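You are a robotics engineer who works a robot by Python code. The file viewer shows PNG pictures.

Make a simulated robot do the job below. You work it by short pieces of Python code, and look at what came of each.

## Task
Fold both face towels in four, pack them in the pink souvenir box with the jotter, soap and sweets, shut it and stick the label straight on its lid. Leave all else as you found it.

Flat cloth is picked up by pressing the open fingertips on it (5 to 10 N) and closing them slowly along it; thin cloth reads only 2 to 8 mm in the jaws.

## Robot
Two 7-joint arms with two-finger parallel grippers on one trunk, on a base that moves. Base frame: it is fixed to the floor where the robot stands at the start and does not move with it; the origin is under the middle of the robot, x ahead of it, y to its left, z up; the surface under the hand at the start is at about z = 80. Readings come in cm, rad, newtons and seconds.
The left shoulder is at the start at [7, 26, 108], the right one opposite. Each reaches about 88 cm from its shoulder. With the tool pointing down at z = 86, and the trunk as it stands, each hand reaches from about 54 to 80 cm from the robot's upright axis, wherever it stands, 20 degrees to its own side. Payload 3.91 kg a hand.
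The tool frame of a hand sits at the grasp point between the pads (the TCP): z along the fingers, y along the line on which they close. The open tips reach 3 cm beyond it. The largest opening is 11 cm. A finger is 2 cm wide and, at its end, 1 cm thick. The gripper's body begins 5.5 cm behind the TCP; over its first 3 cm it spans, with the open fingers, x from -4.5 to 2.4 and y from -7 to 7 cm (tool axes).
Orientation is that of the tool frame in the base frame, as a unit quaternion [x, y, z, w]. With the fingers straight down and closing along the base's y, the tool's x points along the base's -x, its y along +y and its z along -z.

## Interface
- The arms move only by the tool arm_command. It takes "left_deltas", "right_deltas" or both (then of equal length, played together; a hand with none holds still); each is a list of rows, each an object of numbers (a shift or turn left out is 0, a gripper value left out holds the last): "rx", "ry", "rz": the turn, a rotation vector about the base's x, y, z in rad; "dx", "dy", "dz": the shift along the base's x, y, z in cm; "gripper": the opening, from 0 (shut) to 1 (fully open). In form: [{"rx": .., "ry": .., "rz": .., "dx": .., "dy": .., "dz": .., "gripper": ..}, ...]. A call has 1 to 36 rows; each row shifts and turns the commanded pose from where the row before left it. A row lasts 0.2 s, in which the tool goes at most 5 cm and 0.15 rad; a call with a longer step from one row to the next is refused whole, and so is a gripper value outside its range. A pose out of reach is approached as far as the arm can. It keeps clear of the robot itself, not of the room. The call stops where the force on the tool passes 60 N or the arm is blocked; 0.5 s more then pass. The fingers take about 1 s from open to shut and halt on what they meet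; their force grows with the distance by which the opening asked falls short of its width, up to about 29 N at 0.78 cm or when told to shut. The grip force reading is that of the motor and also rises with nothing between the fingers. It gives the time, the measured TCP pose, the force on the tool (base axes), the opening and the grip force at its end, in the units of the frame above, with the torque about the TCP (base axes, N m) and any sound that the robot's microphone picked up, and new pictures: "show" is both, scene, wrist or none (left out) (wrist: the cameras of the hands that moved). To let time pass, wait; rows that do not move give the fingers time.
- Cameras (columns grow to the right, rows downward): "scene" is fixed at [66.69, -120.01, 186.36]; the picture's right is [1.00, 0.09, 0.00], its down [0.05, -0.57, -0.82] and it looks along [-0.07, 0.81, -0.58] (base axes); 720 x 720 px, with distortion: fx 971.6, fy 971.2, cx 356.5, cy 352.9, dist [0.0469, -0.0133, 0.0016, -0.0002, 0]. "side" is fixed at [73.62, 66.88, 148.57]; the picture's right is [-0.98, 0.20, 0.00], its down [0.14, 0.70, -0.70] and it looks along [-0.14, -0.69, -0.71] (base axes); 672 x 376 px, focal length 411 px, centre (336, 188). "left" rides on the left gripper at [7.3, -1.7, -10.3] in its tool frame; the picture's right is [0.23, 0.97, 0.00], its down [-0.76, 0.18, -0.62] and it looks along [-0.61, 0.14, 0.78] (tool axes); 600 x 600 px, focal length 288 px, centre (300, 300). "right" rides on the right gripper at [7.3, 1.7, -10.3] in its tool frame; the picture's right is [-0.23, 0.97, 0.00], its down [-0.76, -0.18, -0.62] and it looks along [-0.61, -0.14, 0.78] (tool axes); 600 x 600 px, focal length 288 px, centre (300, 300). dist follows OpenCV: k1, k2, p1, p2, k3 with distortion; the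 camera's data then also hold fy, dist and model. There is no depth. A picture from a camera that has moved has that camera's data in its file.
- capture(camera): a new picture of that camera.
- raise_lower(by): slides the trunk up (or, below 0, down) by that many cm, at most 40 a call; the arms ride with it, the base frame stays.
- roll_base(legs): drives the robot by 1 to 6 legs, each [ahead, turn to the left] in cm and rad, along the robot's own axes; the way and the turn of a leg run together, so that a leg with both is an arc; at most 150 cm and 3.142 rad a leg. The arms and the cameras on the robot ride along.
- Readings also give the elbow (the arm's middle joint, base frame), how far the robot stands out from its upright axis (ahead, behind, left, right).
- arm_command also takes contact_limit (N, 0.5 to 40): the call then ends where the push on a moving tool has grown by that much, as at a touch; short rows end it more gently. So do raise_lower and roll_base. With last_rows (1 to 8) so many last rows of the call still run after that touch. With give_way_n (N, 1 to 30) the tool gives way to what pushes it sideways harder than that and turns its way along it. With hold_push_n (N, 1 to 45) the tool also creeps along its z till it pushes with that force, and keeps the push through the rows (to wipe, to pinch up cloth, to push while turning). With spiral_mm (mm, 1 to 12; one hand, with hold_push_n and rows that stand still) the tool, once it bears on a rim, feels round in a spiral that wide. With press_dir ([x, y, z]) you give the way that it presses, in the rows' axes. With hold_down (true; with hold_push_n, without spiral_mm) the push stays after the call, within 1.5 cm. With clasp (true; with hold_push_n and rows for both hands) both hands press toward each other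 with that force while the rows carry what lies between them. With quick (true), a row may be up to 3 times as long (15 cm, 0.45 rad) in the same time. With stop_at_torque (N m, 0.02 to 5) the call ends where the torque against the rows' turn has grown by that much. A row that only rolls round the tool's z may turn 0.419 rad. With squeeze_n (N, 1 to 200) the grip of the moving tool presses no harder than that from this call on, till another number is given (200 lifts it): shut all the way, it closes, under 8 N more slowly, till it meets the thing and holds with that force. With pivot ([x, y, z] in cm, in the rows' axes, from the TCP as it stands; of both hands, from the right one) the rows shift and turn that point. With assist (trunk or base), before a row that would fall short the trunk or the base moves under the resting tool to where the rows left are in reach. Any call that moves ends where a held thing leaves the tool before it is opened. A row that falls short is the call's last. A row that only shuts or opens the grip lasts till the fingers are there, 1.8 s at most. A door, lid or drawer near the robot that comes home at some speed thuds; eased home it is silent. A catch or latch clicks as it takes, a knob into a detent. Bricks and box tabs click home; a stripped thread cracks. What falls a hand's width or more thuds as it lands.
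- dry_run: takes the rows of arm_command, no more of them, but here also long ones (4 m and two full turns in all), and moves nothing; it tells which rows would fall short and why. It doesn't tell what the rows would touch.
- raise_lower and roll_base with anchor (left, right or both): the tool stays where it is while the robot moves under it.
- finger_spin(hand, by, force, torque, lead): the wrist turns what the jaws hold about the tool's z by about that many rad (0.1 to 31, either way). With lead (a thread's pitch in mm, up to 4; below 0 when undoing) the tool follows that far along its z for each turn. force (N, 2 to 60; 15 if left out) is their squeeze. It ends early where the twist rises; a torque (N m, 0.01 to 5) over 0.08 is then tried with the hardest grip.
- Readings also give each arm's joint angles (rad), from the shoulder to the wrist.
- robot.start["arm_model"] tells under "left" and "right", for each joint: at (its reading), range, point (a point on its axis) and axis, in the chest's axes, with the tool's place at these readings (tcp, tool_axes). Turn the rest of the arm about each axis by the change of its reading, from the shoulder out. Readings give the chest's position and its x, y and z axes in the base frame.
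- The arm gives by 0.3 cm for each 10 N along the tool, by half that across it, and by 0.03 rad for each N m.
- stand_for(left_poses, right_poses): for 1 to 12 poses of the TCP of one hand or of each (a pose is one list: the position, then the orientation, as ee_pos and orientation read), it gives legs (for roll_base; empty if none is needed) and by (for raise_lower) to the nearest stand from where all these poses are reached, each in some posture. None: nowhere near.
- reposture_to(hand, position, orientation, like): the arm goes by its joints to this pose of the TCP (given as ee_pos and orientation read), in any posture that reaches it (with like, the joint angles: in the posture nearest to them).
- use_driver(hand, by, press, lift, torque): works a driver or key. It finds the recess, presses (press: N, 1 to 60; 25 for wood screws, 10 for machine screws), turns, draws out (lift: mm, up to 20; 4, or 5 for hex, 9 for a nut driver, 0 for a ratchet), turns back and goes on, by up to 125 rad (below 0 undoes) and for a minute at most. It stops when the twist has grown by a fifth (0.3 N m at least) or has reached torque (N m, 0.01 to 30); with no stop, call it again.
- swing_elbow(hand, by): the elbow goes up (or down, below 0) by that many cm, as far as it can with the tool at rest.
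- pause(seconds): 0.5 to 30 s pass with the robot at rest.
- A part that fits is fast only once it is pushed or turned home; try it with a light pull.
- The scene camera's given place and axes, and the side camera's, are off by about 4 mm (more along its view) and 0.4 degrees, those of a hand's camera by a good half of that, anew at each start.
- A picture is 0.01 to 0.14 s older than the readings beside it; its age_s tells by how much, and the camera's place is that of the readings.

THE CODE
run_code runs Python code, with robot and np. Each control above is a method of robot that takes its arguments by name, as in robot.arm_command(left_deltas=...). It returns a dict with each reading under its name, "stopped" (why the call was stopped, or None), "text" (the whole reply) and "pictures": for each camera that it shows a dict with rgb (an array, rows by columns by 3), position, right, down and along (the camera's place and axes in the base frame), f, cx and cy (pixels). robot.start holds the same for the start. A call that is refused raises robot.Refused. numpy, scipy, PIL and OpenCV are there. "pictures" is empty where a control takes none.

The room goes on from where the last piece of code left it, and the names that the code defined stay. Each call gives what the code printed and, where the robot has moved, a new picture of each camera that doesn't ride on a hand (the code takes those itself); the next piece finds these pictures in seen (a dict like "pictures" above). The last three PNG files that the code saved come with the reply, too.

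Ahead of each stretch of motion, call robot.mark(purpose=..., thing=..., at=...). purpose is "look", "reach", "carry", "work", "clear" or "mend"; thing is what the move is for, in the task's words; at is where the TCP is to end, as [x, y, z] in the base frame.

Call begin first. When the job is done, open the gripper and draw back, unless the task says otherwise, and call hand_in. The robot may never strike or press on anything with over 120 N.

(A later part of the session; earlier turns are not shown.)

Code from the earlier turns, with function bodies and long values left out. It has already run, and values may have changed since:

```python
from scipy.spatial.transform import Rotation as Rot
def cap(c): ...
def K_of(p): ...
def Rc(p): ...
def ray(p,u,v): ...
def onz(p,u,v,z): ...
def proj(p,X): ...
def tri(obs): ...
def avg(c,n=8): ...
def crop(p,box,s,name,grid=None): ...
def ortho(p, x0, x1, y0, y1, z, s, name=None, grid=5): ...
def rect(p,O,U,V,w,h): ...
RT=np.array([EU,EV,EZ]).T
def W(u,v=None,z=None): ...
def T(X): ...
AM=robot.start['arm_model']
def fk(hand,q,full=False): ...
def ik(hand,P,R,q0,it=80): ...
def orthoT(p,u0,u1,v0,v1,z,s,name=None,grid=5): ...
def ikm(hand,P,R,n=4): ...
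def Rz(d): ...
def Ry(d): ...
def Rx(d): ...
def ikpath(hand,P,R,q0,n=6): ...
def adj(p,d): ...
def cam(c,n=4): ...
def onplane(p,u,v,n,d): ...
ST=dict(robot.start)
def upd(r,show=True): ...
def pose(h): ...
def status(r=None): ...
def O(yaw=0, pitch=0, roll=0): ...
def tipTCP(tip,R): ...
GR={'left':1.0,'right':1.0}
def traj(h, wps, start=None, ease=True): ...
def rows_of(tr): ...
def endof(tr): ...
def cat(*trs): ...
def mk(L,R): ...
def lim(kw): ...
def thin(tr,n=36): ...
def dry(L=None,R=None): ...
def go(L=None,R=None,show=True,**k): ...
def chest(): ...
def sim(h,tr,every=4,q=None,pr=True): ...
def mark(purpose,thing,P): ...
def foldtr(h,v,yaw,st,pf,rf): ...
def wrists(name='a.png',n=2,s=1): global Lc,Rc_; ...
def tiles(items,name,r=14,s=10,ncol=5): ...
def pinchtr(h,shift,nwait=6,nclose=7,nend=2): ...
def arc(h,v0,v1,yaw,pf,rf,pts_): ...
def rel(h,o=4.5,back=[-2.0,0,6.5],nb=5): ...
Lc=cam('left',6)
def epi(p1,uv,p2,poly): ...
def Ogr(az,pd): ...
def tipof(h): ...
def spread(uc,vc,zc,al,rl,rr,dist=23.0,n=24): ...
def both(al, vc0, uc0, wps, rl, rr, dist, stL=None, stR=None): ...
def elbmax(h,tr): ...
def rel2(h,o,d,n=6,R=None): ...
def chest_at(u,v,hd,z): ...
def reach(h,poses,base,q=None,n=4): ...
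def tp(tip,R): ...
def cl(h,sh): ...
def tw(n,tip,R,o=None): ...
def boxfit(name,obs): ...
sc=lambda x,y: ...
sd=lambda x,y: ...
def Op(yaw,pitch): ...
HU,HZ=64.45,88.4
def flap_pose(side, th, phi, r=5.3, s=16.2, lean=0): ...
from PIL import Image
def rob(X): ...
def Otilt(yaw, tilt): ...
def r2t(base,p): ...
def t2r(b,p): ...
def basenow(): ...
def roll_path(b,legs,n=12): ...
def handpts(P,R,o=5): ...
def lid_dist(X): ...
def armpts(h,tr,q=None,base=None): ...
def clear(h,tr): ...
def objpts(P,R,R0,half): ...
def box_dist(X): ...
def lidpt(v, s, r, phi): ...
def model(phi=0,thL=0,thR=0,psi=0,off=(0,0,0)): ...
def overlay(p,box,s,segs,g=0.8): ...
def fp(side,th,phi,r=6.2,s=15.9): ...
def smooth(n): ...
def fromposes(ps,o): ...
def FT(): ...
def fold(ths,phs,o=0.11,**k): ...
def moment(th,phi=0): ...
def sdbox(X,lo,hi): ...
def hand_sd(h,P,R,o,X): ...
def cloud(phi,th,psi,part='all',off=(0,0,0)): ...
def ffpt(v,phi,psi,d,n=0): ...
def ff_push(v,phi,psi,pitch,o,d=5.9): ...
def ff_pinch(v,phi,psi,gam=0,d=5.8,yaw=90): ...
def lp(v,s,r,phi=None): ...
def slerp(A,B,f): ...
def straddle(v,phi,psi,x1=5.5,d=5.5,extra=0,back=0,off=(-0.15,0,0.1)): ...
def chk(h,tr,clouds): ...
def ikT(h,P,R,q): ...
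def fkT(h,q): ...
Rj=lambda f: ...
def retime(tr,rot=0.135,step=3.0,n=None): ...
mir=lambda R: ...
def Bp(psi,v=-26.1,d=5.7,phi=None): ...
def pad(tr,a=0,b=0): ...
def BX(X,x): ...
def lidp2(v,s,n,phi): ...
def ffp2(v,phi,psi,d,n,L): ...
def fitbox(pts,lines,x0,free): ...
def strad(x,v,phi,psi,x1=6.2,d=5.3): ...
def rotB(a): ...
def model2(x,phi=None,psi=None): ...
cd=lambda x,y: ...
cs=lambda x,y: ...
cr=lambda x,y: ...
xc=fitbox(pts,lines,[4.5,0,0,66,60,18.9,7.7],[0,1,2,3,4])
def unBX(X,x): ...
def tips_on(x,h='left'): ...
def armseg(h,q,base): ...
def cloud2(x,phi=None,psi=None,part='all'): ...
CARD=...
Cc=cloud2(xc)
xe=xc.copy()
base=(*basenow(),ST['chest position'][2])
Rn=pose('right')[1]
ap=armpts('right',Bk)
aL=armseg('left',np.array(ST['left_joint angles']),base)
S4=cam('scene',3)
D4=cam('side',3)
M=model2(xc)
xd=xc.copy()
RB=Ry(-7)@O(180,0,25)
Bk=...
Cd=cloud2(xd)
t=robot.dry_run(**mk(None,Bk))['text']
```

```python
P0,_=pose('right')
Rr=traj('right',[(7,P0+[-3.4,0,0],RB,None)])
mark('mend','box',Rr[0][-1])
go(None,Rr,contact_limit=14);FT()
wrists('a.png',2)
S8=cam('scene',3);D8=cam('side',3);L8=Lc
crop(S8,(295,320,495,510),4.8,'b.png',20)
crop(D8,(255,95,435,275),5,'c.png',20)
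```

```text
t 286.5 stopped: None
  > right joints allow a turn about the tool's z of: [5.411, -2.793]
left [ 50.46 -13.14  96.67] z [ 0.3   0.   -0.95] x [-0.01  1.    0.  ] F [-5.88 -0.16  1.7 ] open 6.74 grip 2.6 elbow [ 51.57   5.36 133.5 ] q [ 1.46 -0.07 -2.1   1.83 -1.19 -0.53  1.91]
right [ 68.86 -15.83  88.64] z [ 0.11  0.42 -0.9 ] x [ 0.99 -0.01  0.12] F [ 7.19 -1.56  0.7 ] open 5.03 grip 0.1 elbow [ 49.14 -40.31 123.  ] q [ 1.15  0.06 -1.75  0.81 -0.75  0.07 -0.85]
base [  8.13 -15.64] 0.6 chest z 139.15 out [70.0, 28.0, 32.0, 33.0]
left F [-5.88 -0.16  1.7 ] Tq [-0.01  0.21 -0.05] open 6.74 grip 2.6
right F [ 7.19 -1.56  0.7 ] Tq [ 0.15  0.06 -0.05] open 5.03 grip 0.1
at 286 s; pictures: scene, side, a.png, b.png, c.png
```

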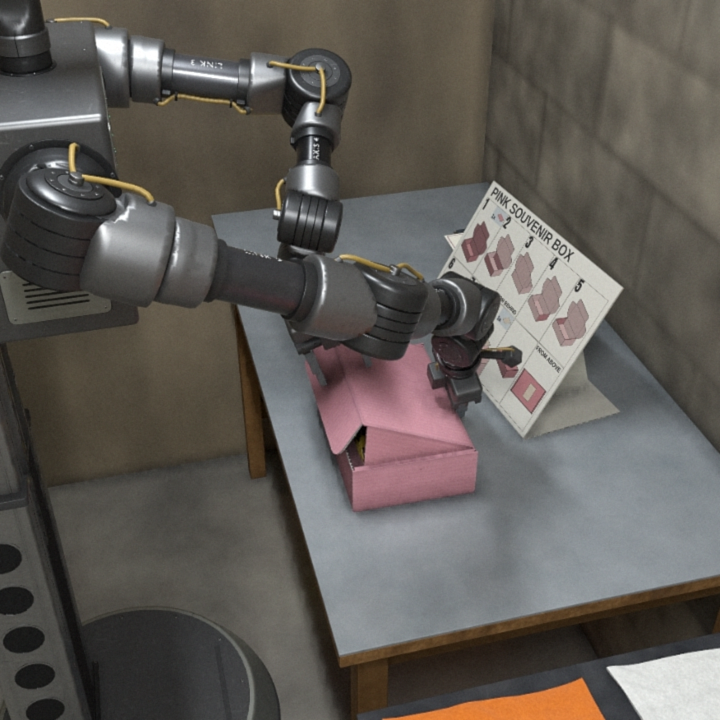

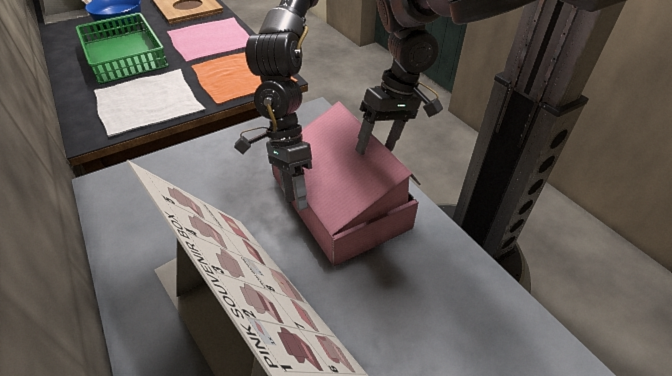

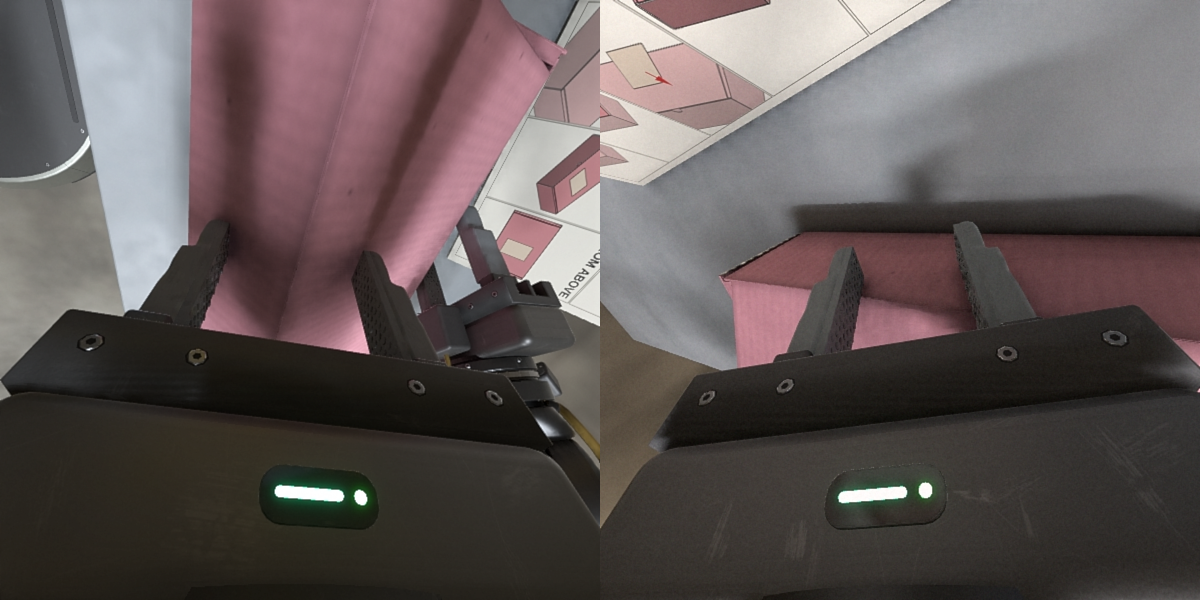

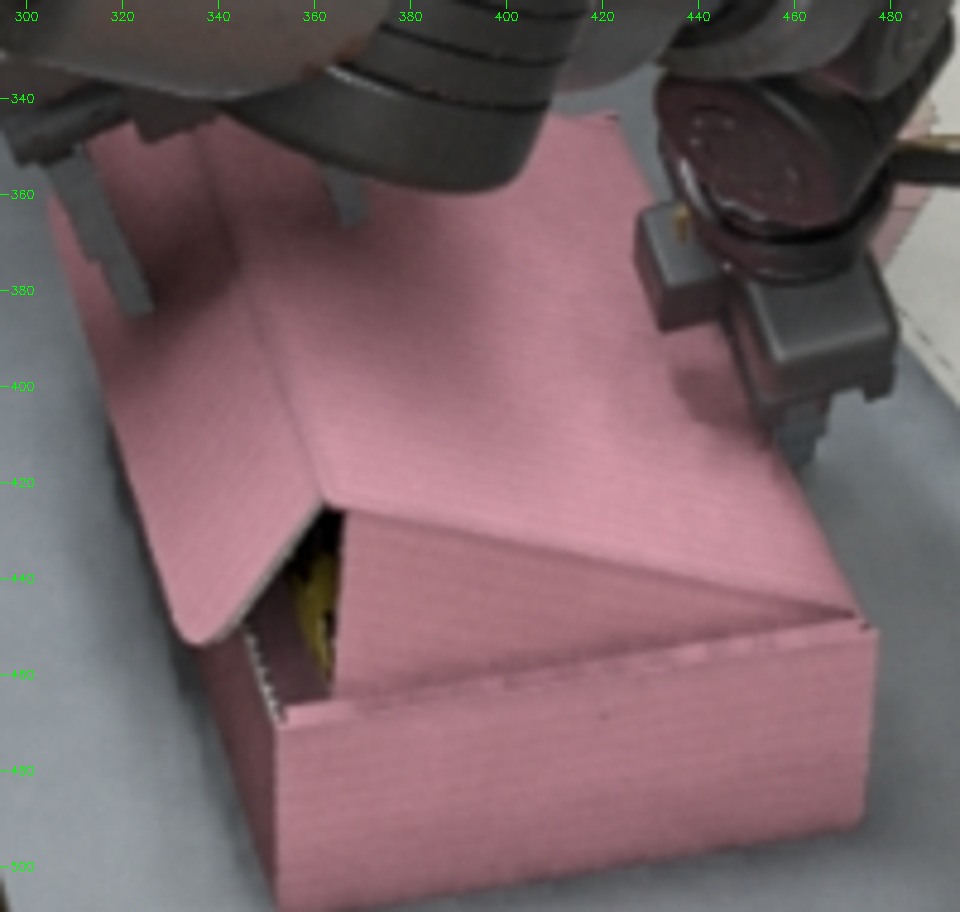

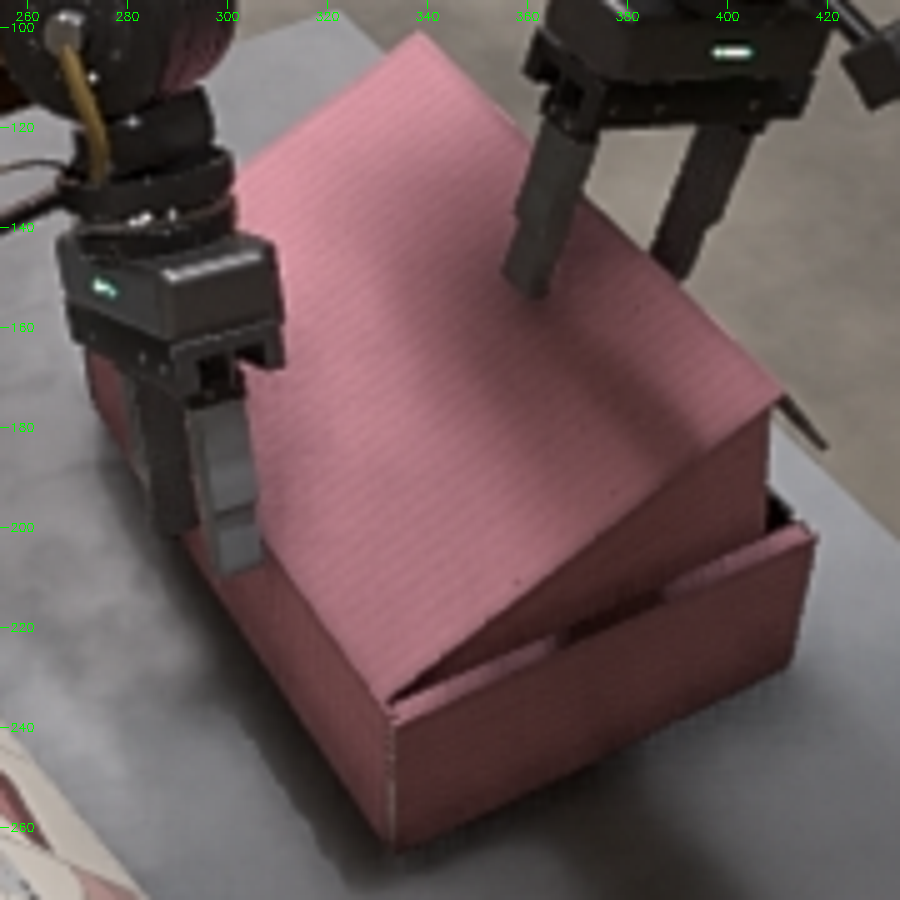

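```python
pts=[(D8,'BLt',*cd(392,721)),(D8,'BLb',*cd(394,851)),(D8,'FLt',*cd(816,538)),(D8,'FLb',*cd(790,666)),(D8,'CrL',*cd(779,395)),(D8,'CrR',*cd(419,31)),
(S8,'CrR',*cs(326,497)),(S8,'BLt',*cs(614,111)),(S8,'BRt',*cs(877,630)),(S8,'BRb',*cs(861,820)),(S8,'FRt',*cs(278,726))]
lines=[(S8,'tip',*cs(62,260)),(S8,'tip',*cs(167,595)),(L8,'tip',190.5,30),(L8,'tip',189,220)]
xf=fitbox(pts,lines,[3,0,0,64,80,18.9,7.7],[0,1,2,3,4]);tips_on(xf)
print('crease',BX(lidp2(-13,xf[5],0,xf[3]),xf),'tip',BX(ffp2(-13,xf[3],xf[4],xf[6],0,xf[5]),xf),'wall',BX([45.3,-13,88.4],xf))
```

```text
du,dv,yaw,phi,psi,L,D [ 3.33 -0.36 -1.27 66.54 81.76 18.9   7.7 ]
[ 0.3  1.1  0.3  1.1  0.  -1.  -0.1 -0.   0.5 -1.4  0.6  1.4  0.2 -0.1  0.3 -0.1  0.1  0.3 -0.   1.2  0.4  0.2  0.1  0.2  0.6 -1. ]
front [ 48.16 -13.15  92.79] along 3.89 off 0.34
top [ 54.58 -13.12  94.83] along -4.18 off 0.62
crease [ 50.5  -13.18  95.92] tip [ 46.45 -13.09  89.37] wall [ 48.68 -13.14  88.4 ]
at 286 s; pictures: none, as the robot has not moved
```

```python
def strad2(x,v,phi,psi,x1,d,g1,g2=0.3):
    Pa=lidp2(v,x[5]-x1,g1,phi);Pb=ffp2(v,phi,psi,d,g2,x[5]);e=Pa-Pb;o=np.linalg.norm(e);R=Rz(0.55)@O(-90,np.degrees(np.arctan2(e[2],e[0])))
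    return tipTCP(BX((Pa+Pb)/2,x),R),R,o
va=unBX(pose('left')[0],xf)[1];f=smooth(10);st=[];Pb0,_=pose('right');Bs=[]
for k in f:
    x=xf.copy();x[0]=xf[0]-2.2*k;phi=xf[3]-5*min(1,1.6*k);psi=xf[4]+(111-xf[4])*k
    st.append(strad2(x,va,phi,psi,4.18+.3*k,3.89,.62-.17*k,.34-.08*k));Bs.append((Pb0+[-2.2*k,0,0],RB))
    print(round(phi,1),round(psi,1),'tip rel wall',(ffp2(0,phi,psi,x[6],0,x[5])-[45.3,0,88.4])[[0,2]].round(2),st[-1][0],round(st[-1][2],2),round(np.degrees(np.arcsin(st[-1][1][0,2])),1))
Lb=fromposes(st,[s[2]-.12 for s in st]);Rr=fromposes(Bs,5);dry(Lb,Rr)
mark('work','front flap of the lid',Lb[0][-1])
go(Lb,Rr);FT()
wrists('a.png',2)
S8=cam('scene',3);D8=cam('side',3);L8=Lc
crop(S8,(295,320,495,510),4.8,'b.png',20)
crop(D8,(255,95,435,275),5,'c.png',20)
```

```text
66.5 81.8 tip rel wall [-2.23  0.97] [ 50.46 -13.17  96.67] 6.73 17.6
66.0 83.6 tip rel wall [-2.02  1.03] [ 50.42 -13.17  96.76] 6.66 17.8
65.4 86.1 tip rel wall [-1.71  1.12] [ 50.37 -13.17  96.89] 6.56 18.1
64.5 89.2 tip rel wall [-1.33  1.23] [ 50.31 -13.18  97.05] 6.43 18.4
63.6 92.7 tip rel wall [-0.88  1.37] [ 50.24 -13.18  97.23] 6.28 18.8
62.5 96.4 tip rel wall [-0.39  1.53] [ 50.19 -13.19  97.43] 6.1 19.1
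61.5 100.1 tip rel wall [0.11 1.7 ] [ 50.13 -13.19  97.62] 5.92 19.4
61.5 103.6 tip rel wall [0.56 1.56] [ 49.94 -13.2   97.54] 5.74 20.6
61.5 106.7 tip rel wall [0.96 1.47] [ 49.77 -13.2   97.47] 5.58 21.6
61.5 109.2 tip rel wall [1.29 1.41] [ 49.64 -13.2   97.42] 5.44 22.4
61.5 111.0 tip rel wall [1.53 1.37] [ 49.54 -13.2   97.39] 5.34 23.0
{'left_deltas': (10, np.float64(0.21), np.float64(0.021)), 'right_deltas': (10, np.float64(0.28), np.float64(0.0))}
every row is in reach
t 288.9 stopped: None
  > left joints allow a turn about the tool's z of: [5.236, -0.873]
  > right joints allow a turn about the tool's z of: [5.236, -2.793]
left [ 49.56 -13.16  97.42] z [ 0.39 -0.   -0.92] x [-0.    1.   -0.01] F [-5.51 -0.61  1.7 ] open 5.29 grip 1.9 elbow [ 51.29   3.65 133.6 ] q [ 1.47 -0.12 -2.13  1.9  -1.27 -0.63  2.06]
right [ 66.72 -15.83  88.67] z [ 0.12  0.42 -0.9 ] x [ 0.99 -0.01  0.13] F [ 7.92 -0.97  1.6 ] open 5.03 grip 0.1 elbow [ 48.98 -42.58 122.6 ] q [ 1.13  0.12 -1.73  0.96 -0.74 -0.02 -0.81]
base [  8.13 -15.64] 0.6 chest z 139.15 out [68.0, 28.0, 32.0, 35.0]
left F [-5.51 -0.61  1.7 ] Tq [-0.03  0.19 -0.05] open 5.29 grip 1.9
right F [ 7.92 -0.97  1.6 ] Tq [ 0.12  0.06 -0.07] open 5.03 grip 0.1
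at 289 s; pictures: scene, side, a.png, b.png, c.png
```

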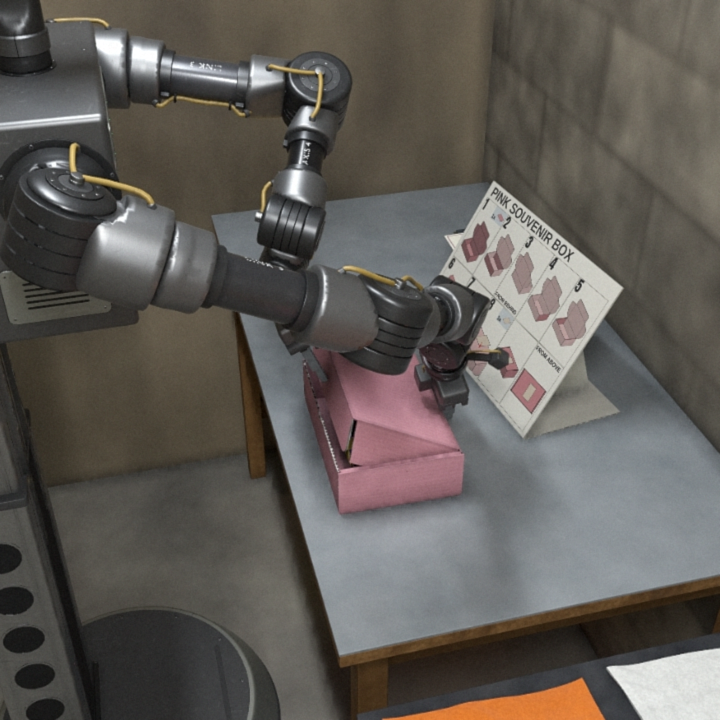

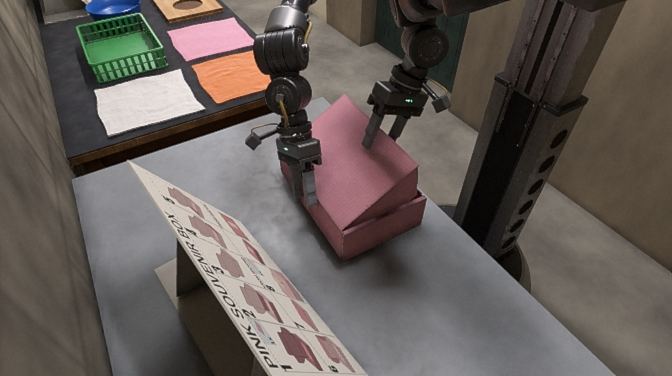

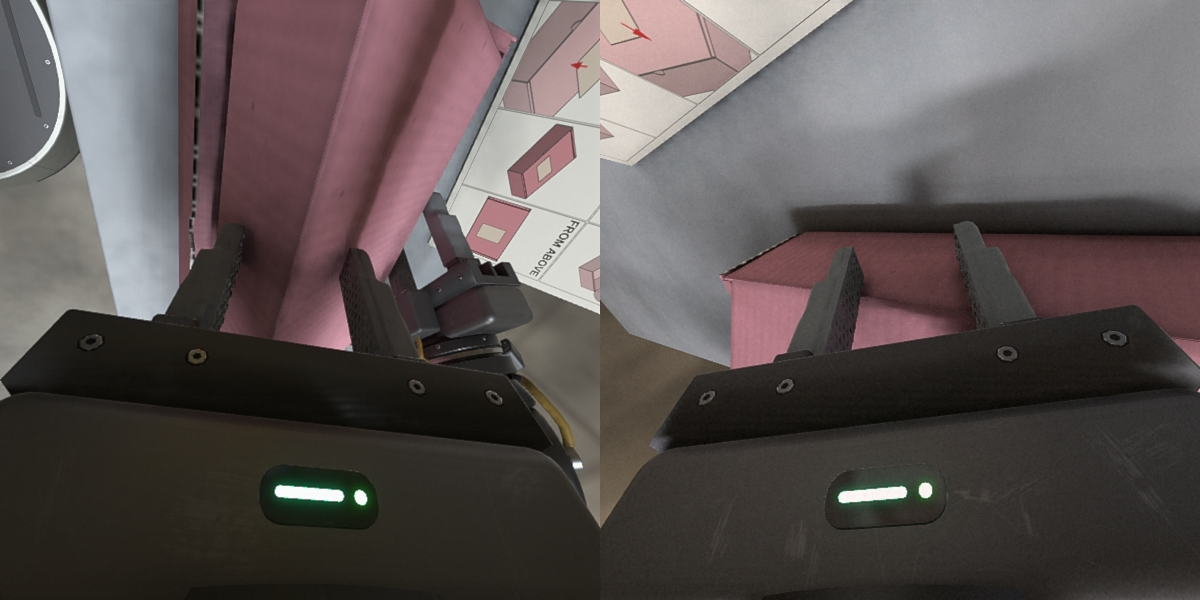

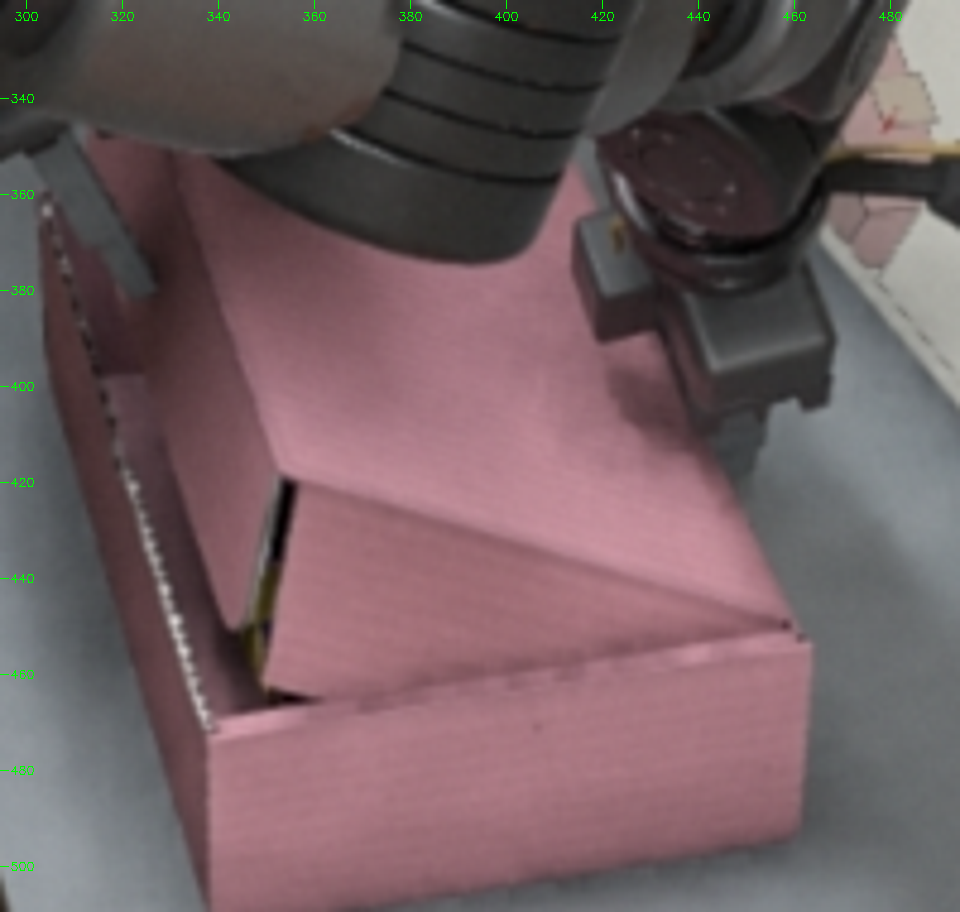

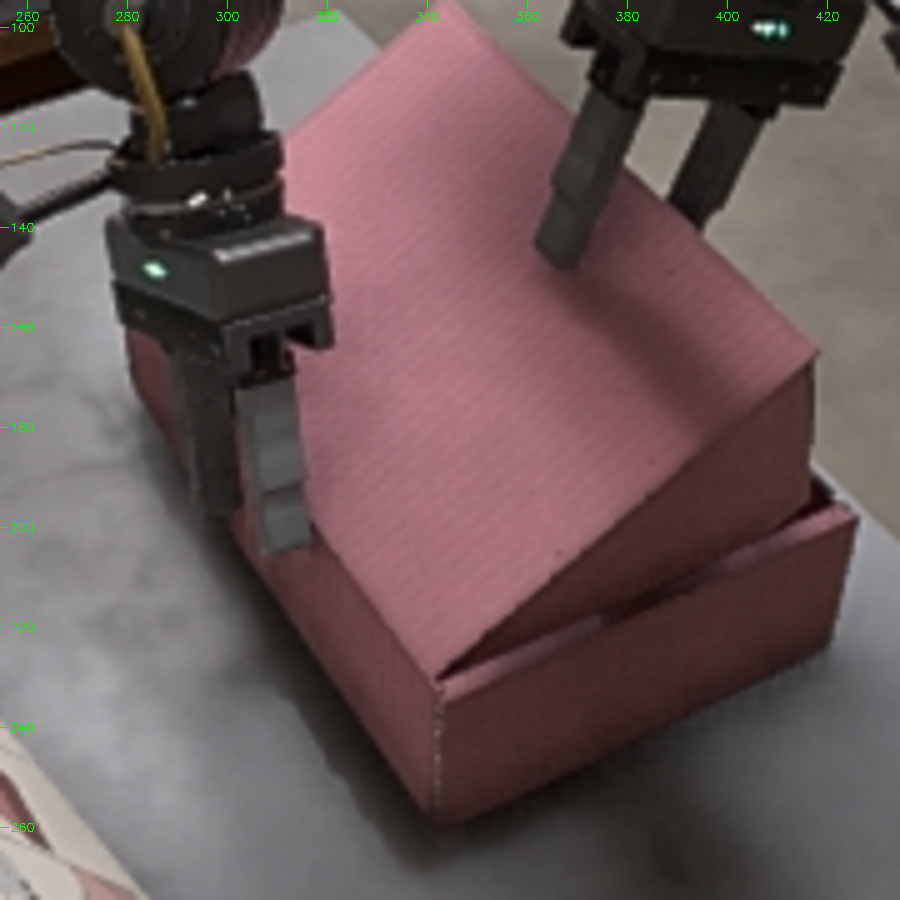

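```python
pts=[(D8,'BLt',*cd(441,699)),(D8,'BLb',*cd(441,826)),(D8,'FLt',*cd(858,517)),(D8,'FLb',*cd(830,642)),(D8,'CrL',*cd(819,351)),
(S8,'CrR',*cs(283,470)),(S8,'BRt',*cs(811,643)),(S8,'BRb',*cs(799,832)),(S8,'FRt',*cs(209,739))]
lines=[(S8,'tip',*cs(160,430)),(S8,'tip',*cs(220,605)),(L8,'tip',233,20),(L8,'tip',219,210),(L8,'fwall',197,20),(L8,'fwall',190,240)]
xg=fitbox(pts,lines,[1.1,0,0,61,110,18.9,7.7],[0,1,2,3,4]);tips_on(xg)
tipr=np.linalg.norm((ffp2(0,xg[3],xg[4],xg[6],0.15,xg[5])-[HU,0,HZ])[[0,2]]);print('tip radius',tipr,'wall inner',HU-45.65)
Hc=BX([HU,-13,HZ],xg);ax=Rz(xg[2])@np.array([0,-1.,0]);Pa0,Ra0=pose('left')
def rotA(a): A=Rot.from_rotvec(ax*np.radians(a)).as_matrix();return Hc+A@(Pa0-Hc),A@Ra0
Lb=fromposes([rotA(a) for a in (73-xg[3])*smooth(7)],GR['left']*11);sim('left',Lb,7);dry(Lb)
```

```text
du,dv,yaw,phi,psi,L,D [  1.18  -0.36  -1.37  61.94 110.02  18.9    7.7 ]
[ 0.4  0.7  0.   1.4 -0.  -0.8 -0.3  0.8 -0.4 -0.7 -1.  -0.1  0.2  0.1 -0.3  1.2  0.5 -0.   0.6  0.1  0.5 -1.  -0.6  1. ]
front [ 48.29 -13.18  93.63] along 3.73 off 0.2
top [ 53.16 -13.15  95.69] along -4.42 off 0.54
tip radius 17.950325503446553 wall inner 18.800000000000004
0 [ 49.56 -13.16  97.42] e0.000 [ 1.47 -0.12 -2.13  1.9  -1.27 -0.63  2.06] elb [ 51.34   3.69 133.64] j5 [ 43.44 -15.19 122.26]
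7 [ 48.13 -13.12  94.16] e0.000 [ 1.36 -0.26 -2.29  1.87 -1.41 -0.87  2.34] elb [ 49.27  -1.05 129.56] j5 [ 38.26 -17.04 116.47]
{'left_deltas': (7, np.float64(0.65), np.float64(0.035))}
every row is in reach
at 289 s; pictures: scene, side
```

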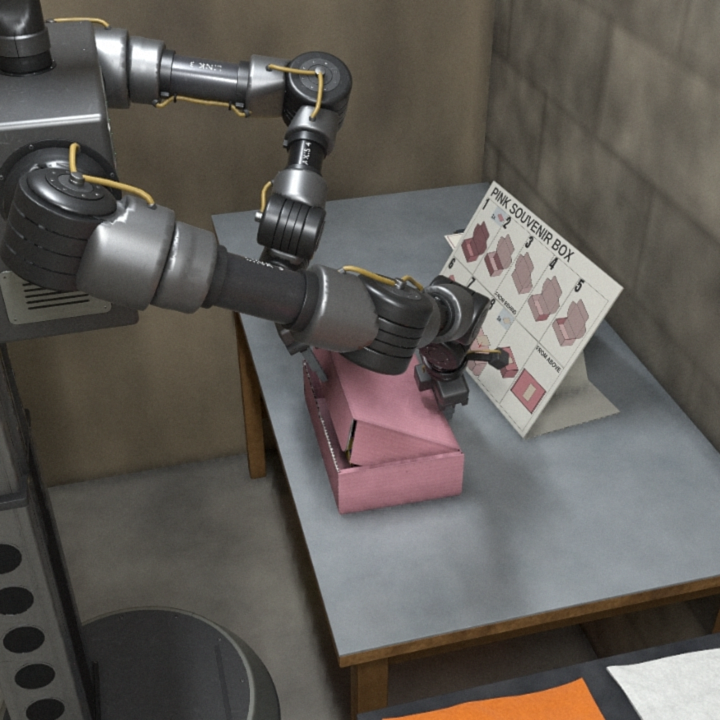

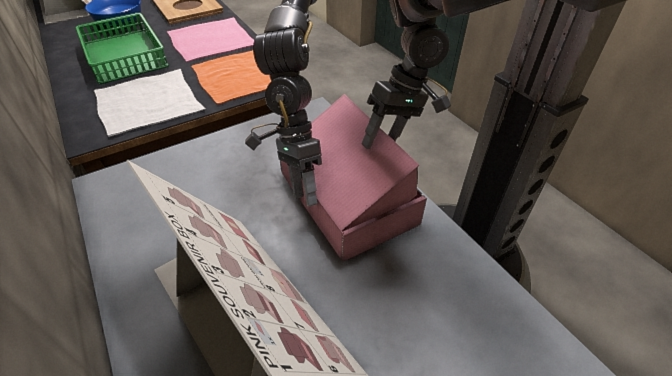

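```python
mark('work','lid of the box',Lb[0][-1])
go(Lb,contact_limit=12);FT()
wrists('a.png',2)
S8=cam('scene',3);D8=cam('side',3);L8=Lc
M=model2(xg,73,110)
Image.fromarray(np.hstack([overlay(D8,(250,80,450,280),3.2,M),overlay(S8,(285,320,485,520),3.2,M)])).save('c.png')
```

```text
t 290.8 stopped: None
  > left joints allow a turn about the tool's z of: [5.411, -0.698]
left [ 48.1  -13.1   94.16] z [ 0.56 -0.01 -0.83] x [-0.    1.   -0.01] F [-5.32  1.44  1.4 ] open 5.27 grip 1.6 elbow [ 49.23  -1.03 129.4 ] q [ 1.35 -0.26 -2.28  1.87 -1.42 -0.88  2.34]
right [ 66.68 -15.83  88.68] z [ 0.12  0.42 -0.9 ] x [ 0.99 -0.01  0.13] F [ 6.23 -1.87  1.7 ] open 5.03 grip 0.0 elbow [ 49.01 -42.49 122.6 ] q [ 1.13  0.12 -1.73  0.96 -0.75 -0.03 -0.81]
base [  8.13 -15.64] 0.6 chest z 139.15 out [68.0, 28.0, 33.0, 35.0]
left F [-5.32  1.44  1.4 ] Tq [ 0.05  0.14 -0.05] open 5.27 grip 1.6
right F [ 6.23 -1.87  1.7 ] Tq [ 0.25  0.07 -0.06] open 5.03 grip 0.0
at 291 s; pictures: scene, side, a.png, c.png
```

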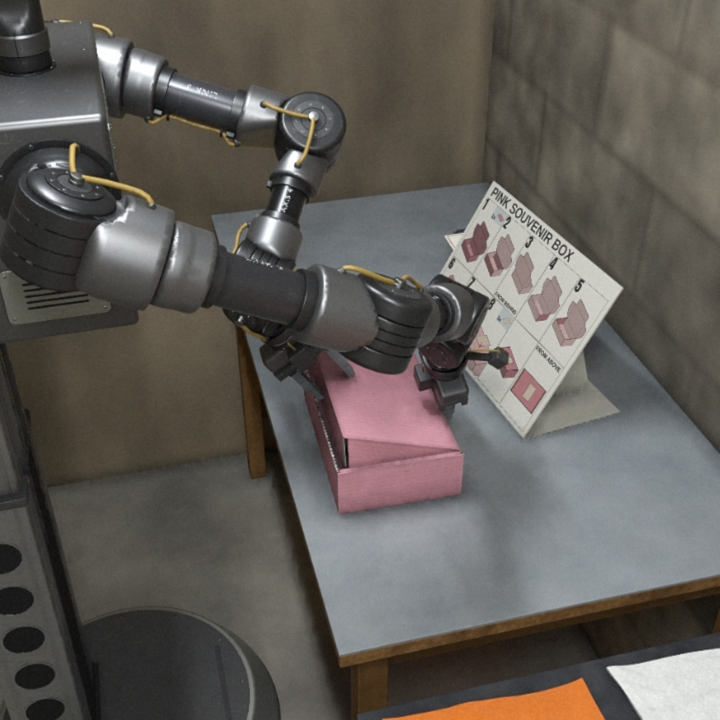

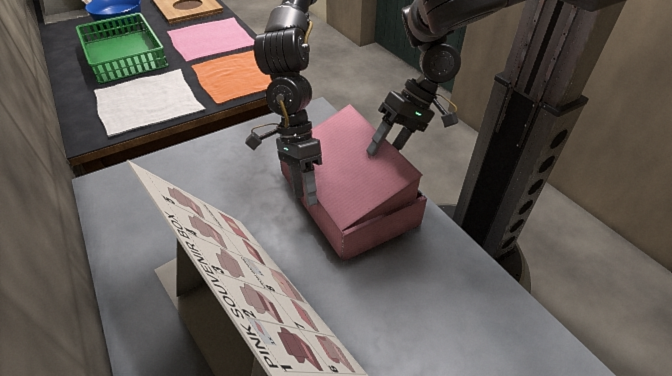

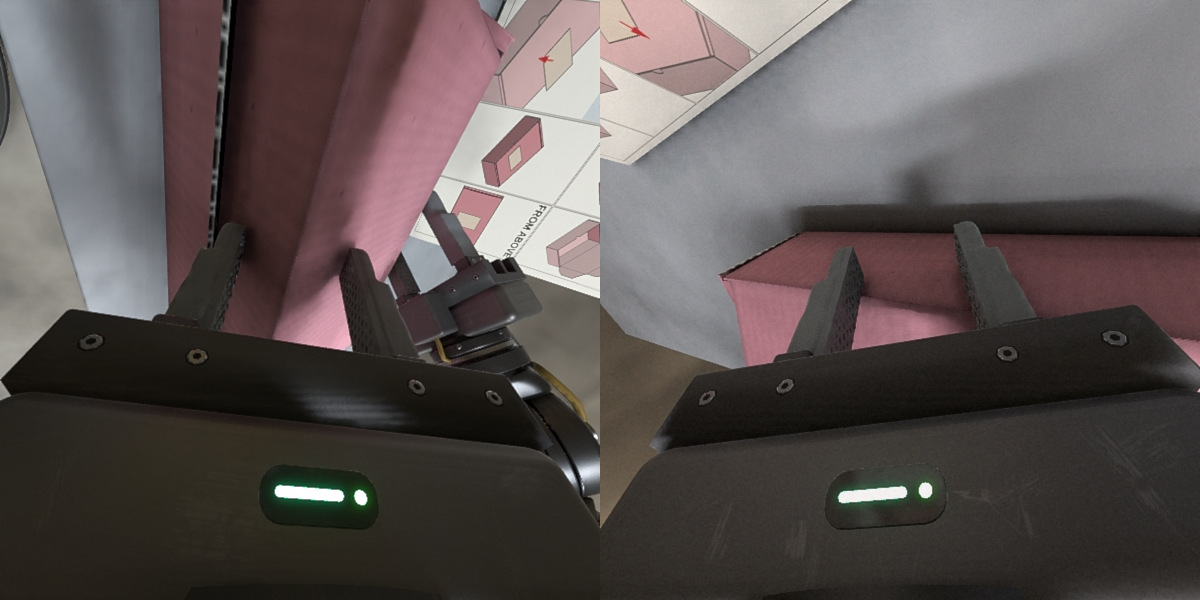

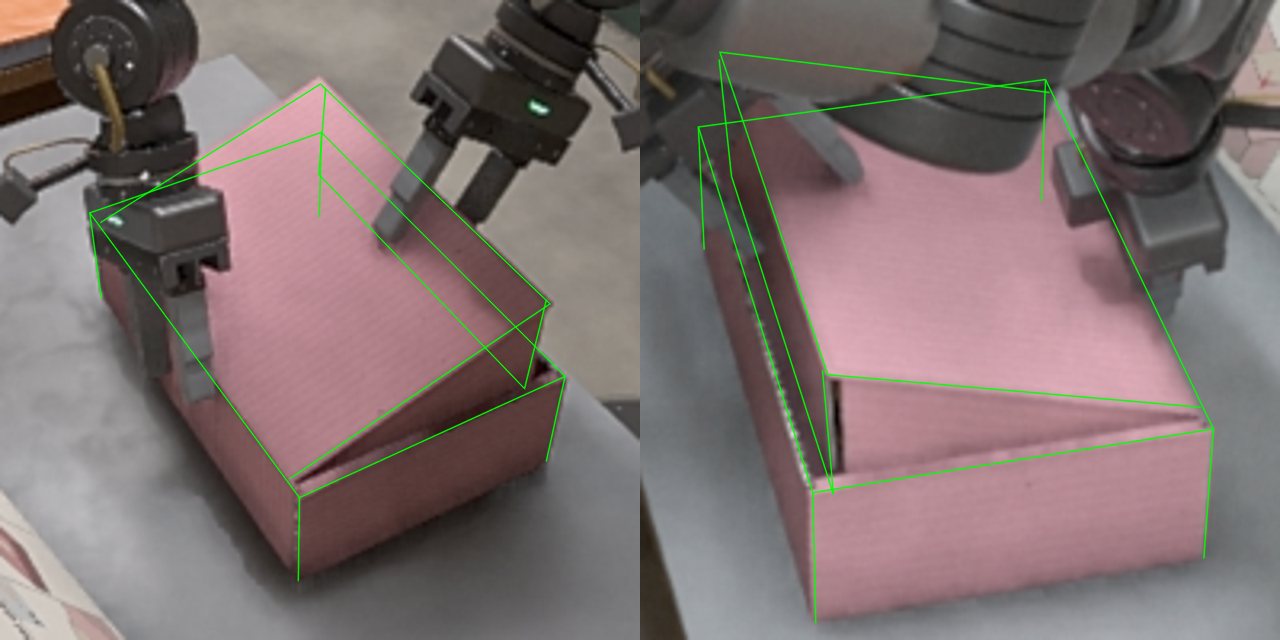

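```python
Pa0,Ra0=pose('left');o0=ST['left_opening'];yy=Ra0[:,1]*np.sign(Ra0[0,1]);top0=Pa0+3*Ra0[:,2]+o0/2*yy;print(top0)
def toppose(top,pitch,o):
    R=O(-90,pitch);y=R[:,1]*np.sign(R[0,1]);return tipTCP(top-o/2*y,R),R
def topat(a): return Hc+Rot.from_rotvec(ax*np.radians(a)).as_matrix()@(top0-Hc)
ang=np.array([0,.3,.8,1.8,3.5,5.8,8.3,10.8,12.8,14]);pit=np.array([34,32.5,30,27,24,21.5,19.5,18,16.8,16]);op=np.array([o0,5.8,6.3,6.8,6.8,6.8,6.8,6.8,6.8,6.8])
Lb=fromposes([toppose(topat(a),p,o) for a,p,o in zip(ang,pit,op)],op);print(topat(14),topat(18.5));dry(Lb)
mark('work','lid of the box',toppose(topat(18),16,6.8)[0])
go(Lb,contact_limit=20,show=False);print(ST['stopped']);FT()
if ST['stopped'] is None:
    Lb=fromposes([toppose(topat(a),16,6.8) for a in np.linspace(14,21,10)],6.8)
    go(Lb,contact_limit=10);FT()
Pa,Ra=pose('left');print('top tip',Pa+3*Ra[:,2]+ST['left_opening']/2*Ra[:,1]*np.sign(Ra[0,1]))
wrists('a.png',2)
S8=cam('scene',3);D8=cam('side',3);L8=Lc
Image.fromarray(np.hstack([overlay(D8,(250,80,450,280),3.2,[]),overlay(S8,(285,320,485,520),3.2,[])])).save('c.png')
```

```text
[ 51.97 -13.1   93.16]
[ 51.22 -13.08  89.7 ] [ 51.17 -13.08  88.56]
{'left_deltas': (9, np.float64(0.52), np.float64(0.052))}
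every row is in reach
None
left F [-0.09  0.03  1.9 ] Tq [ 0.03 -0.12  0.01] open 6.79 grip 0.2
right F [ 0.46 -0.8  -0.8 ] Tq [0.14 0.04 0.05] open 5.04 grip 0.0
t 295.2 stopped: None
  > left joints allow a turn about the tool's z of: [5.061, -1.222]
left [ 47.25 -13.09  90.09] z [ 0.29 -0.   -0.96] x [-0.01  1.   -0.01] F [-1.63  1.1   9.  ] open 6.8 grip 0.8 elbow [ 50.23   4.55 127.9 ] q [ 1.32 -0.1  -2.19  1.75 -1.11 -0.64  1.87]
right [ 66.39 -15.75  88.5 ] z [ 0.11  0.42 -0.9 ] x [ 0.99 -0.    0.12] F [ 1.69 -1.23 -0.5 ] open 5.03 grip 0.1 elbow [ 49.04 -42.39 122.5 ] q [ 1.13  0.11 -1.73  0.96 -0.75 -0.03 -0.81]
base [  8.13 -15.64] 0.6 chest z 139.11 out [68.0, 28.0, 32.0, 35.0]
left F [-1.63  1.1   9.  ] Tq [ 0.04 -0.4   0.04] open 6.8 grip 0.8
right F [ 1.69 -1.23 -0.5 ] Tq [0.14 0.04 0.03] open 5.03 grip 0.1
top tip [ 51.38 -13.07  88.22]
at 295 s; pictures: scene, side, a.png, c.png
```

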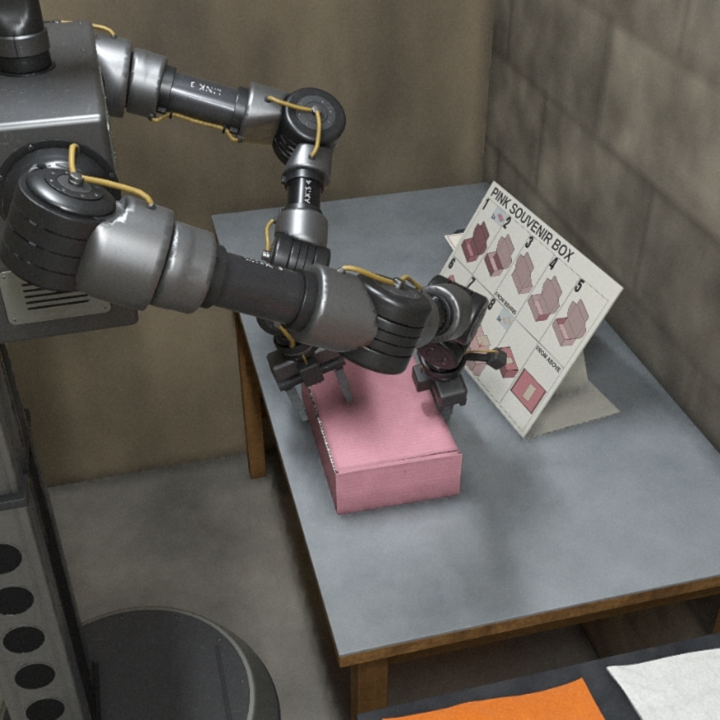

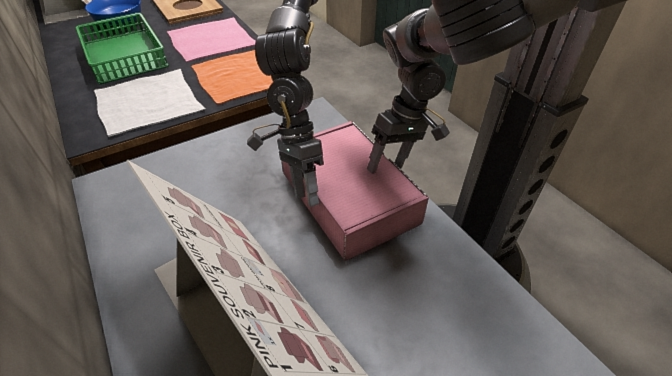

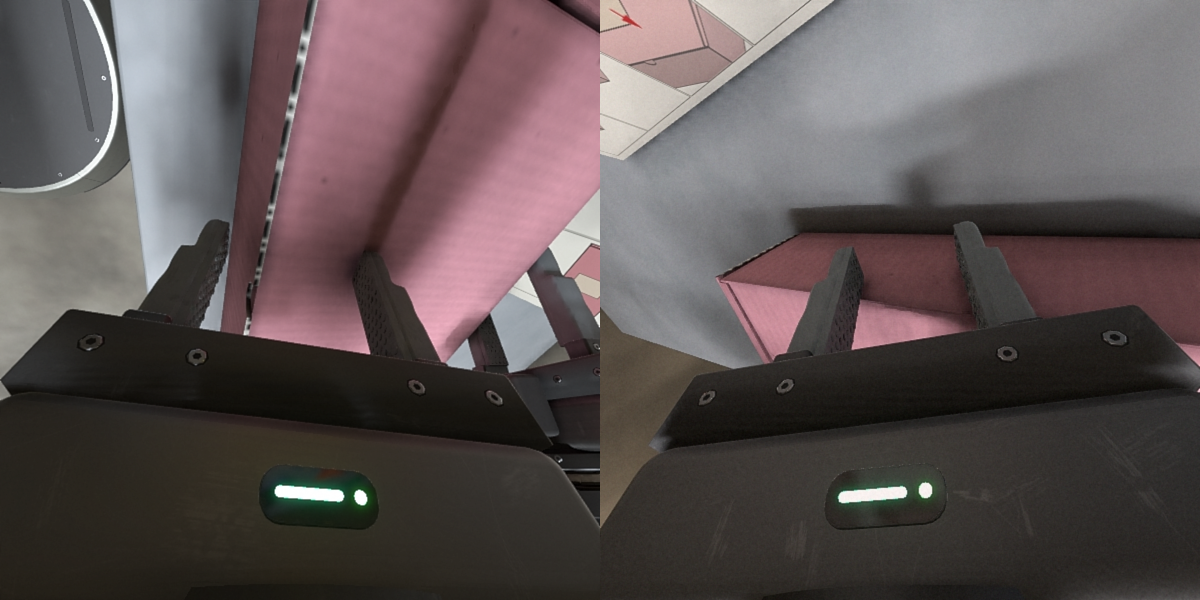

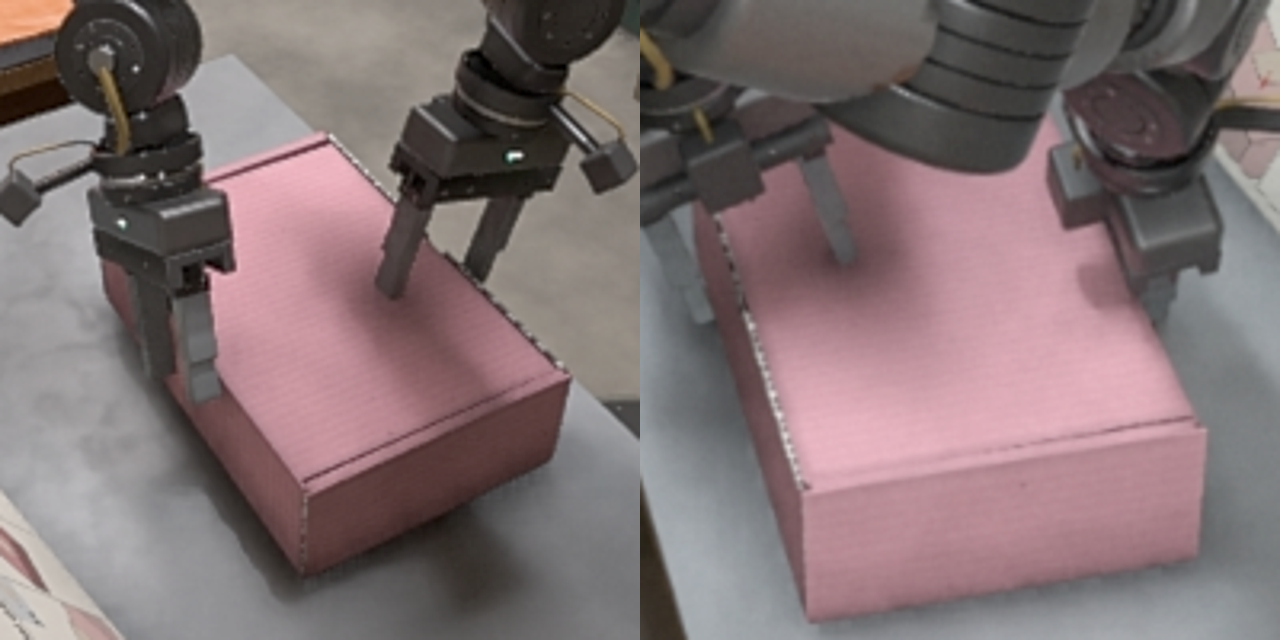

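```python
print(ST['trunk travel left (down, up)'])
LAB=np.array([85.15,33.67,87.35])
def Rlab(gam,pitch): return Ry(90-pitch)@Rz(gam)@O(-90,90)
rg=np.array(AM['left']['range'])
def solve(h,P,R,base,seeds):
    c,A=chest_at(*base);best=None
    for s in seeds:
        q,e=ik(h,A.T@(W(P)-c),A.T@RT@R,s,60)
        if e<2e-3:
            m=np.minimum(q-rg[:,0],rg[:,1]-q).min();m=min(m,(1.57-abs(q[5]))*.6,q[3]-.3)
            if best is None or m>best[0]: best=(m,q,T(fk(h,q,True)[2][3]@A.T+c))
    return best
seeds=[np.array(s) for s in([0.8,.8,-1.3,1.7,0,.3,0],[1.2,.5,-1.8,1.5,0.3,-.6,0.3],[0.4,.6,-.8,1.6,0,-.6,0],[0.6,.3,-.5,1.2,0,-.5,0],[0.2,.3,-.3,1.8,0,-.3,-1],[0.9,.3,-1.2,1,.5,-.6,-.6])]
np.set_printoptions(precision=2,suppress=True,linewidth=200)
for cz in (108,120):
  for gam in (10,0,-15,-30,-45):
    s=f'cz{cz} g{gam} pick:'
    for b in[(8,-15.6,0),(8,-15.6,20),(14,-14,20),(18,-10,25),(22,-5,30),(24,5,30)]:
        r=solve('left',*tp(LAB+[1.8,0,0],Rlab(gam,84)),(*b,cz),seeds);s+=' --' if r is None else ' %.2f'%r[0]
    s+=' | place:'
    for b in[(-6,-15.6,0),(-12,-15.6,0),(-18,-15.6,0),(-12,-22,0),(-12,-22,15),(-18,-22,10),(-10,-15.6,-15)]:
        r=solve('left',*tp([51.5,-15.6,90.5],Rlab(gam,72)),(*b,cz),seeds);s+=' --' if r is None else ' %.2f'%r[0]
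    print(s)
```

```text
[-90.2, 3.8]
cz108 g10 pick: 0.66 0.55 0.66 0.60 0.54 0.46 | place: -- -0.17 -0.06 -0.16 -0.04 0.06 --
cz108 g0 pick: 0.79 0.47 0.79 0.72 0.64 0.53 | place: -0.18 0.03 0.08 0.05 0.12 0.18 -0.22
cz108 g-15 pick: 0.84 0.02 0.73 0.90 0.83 0.70 | place: 0.06 0.25 0.28 0.20 0.29 0.36 0.04
cz108 g-30 pick: 0.50 -- 0.33 0.63 0.78 0.78 | place: 0.26 0.36 0.47 0.42 0.53 0.59 0.21
cz108 g-45 pick: -- -- -- -- 0.46 0.70 | place: 0.40 0.60 0.72 0.58 0.78 0.80 0.29
cz120 g10 pick: 0.80 -- 0.63 0.69 0.61 0.50 | place: 0.06 0.05 0.15 0.09 0.18 0.28 0.09
cz120 g0 pick: 0.73 -- 0.58 0.75 0.68 0.59 | place: 0.06 0.06 0.28 0.19 0.35 0.36 0.11
cz120 g-15 pick: 0.49 -- 0.31 0.59 0.72 0.67 | place: 0.38 0.37 0.41 0.43 0.44 0.48 0.35
cz120 g-30 pick: -- -- -- 0.09 0.52 0.69 | place: 0.46 0.50 0.57 0.55 0.62 0.67 0.42
cz120 g-45 pick: -- -- -- -- -- 0.55 | place: 0.59 0.72 0.81 0.75 0.74 0.75 0.50
at 295 s; pictures: none, as the robot has not moved
```

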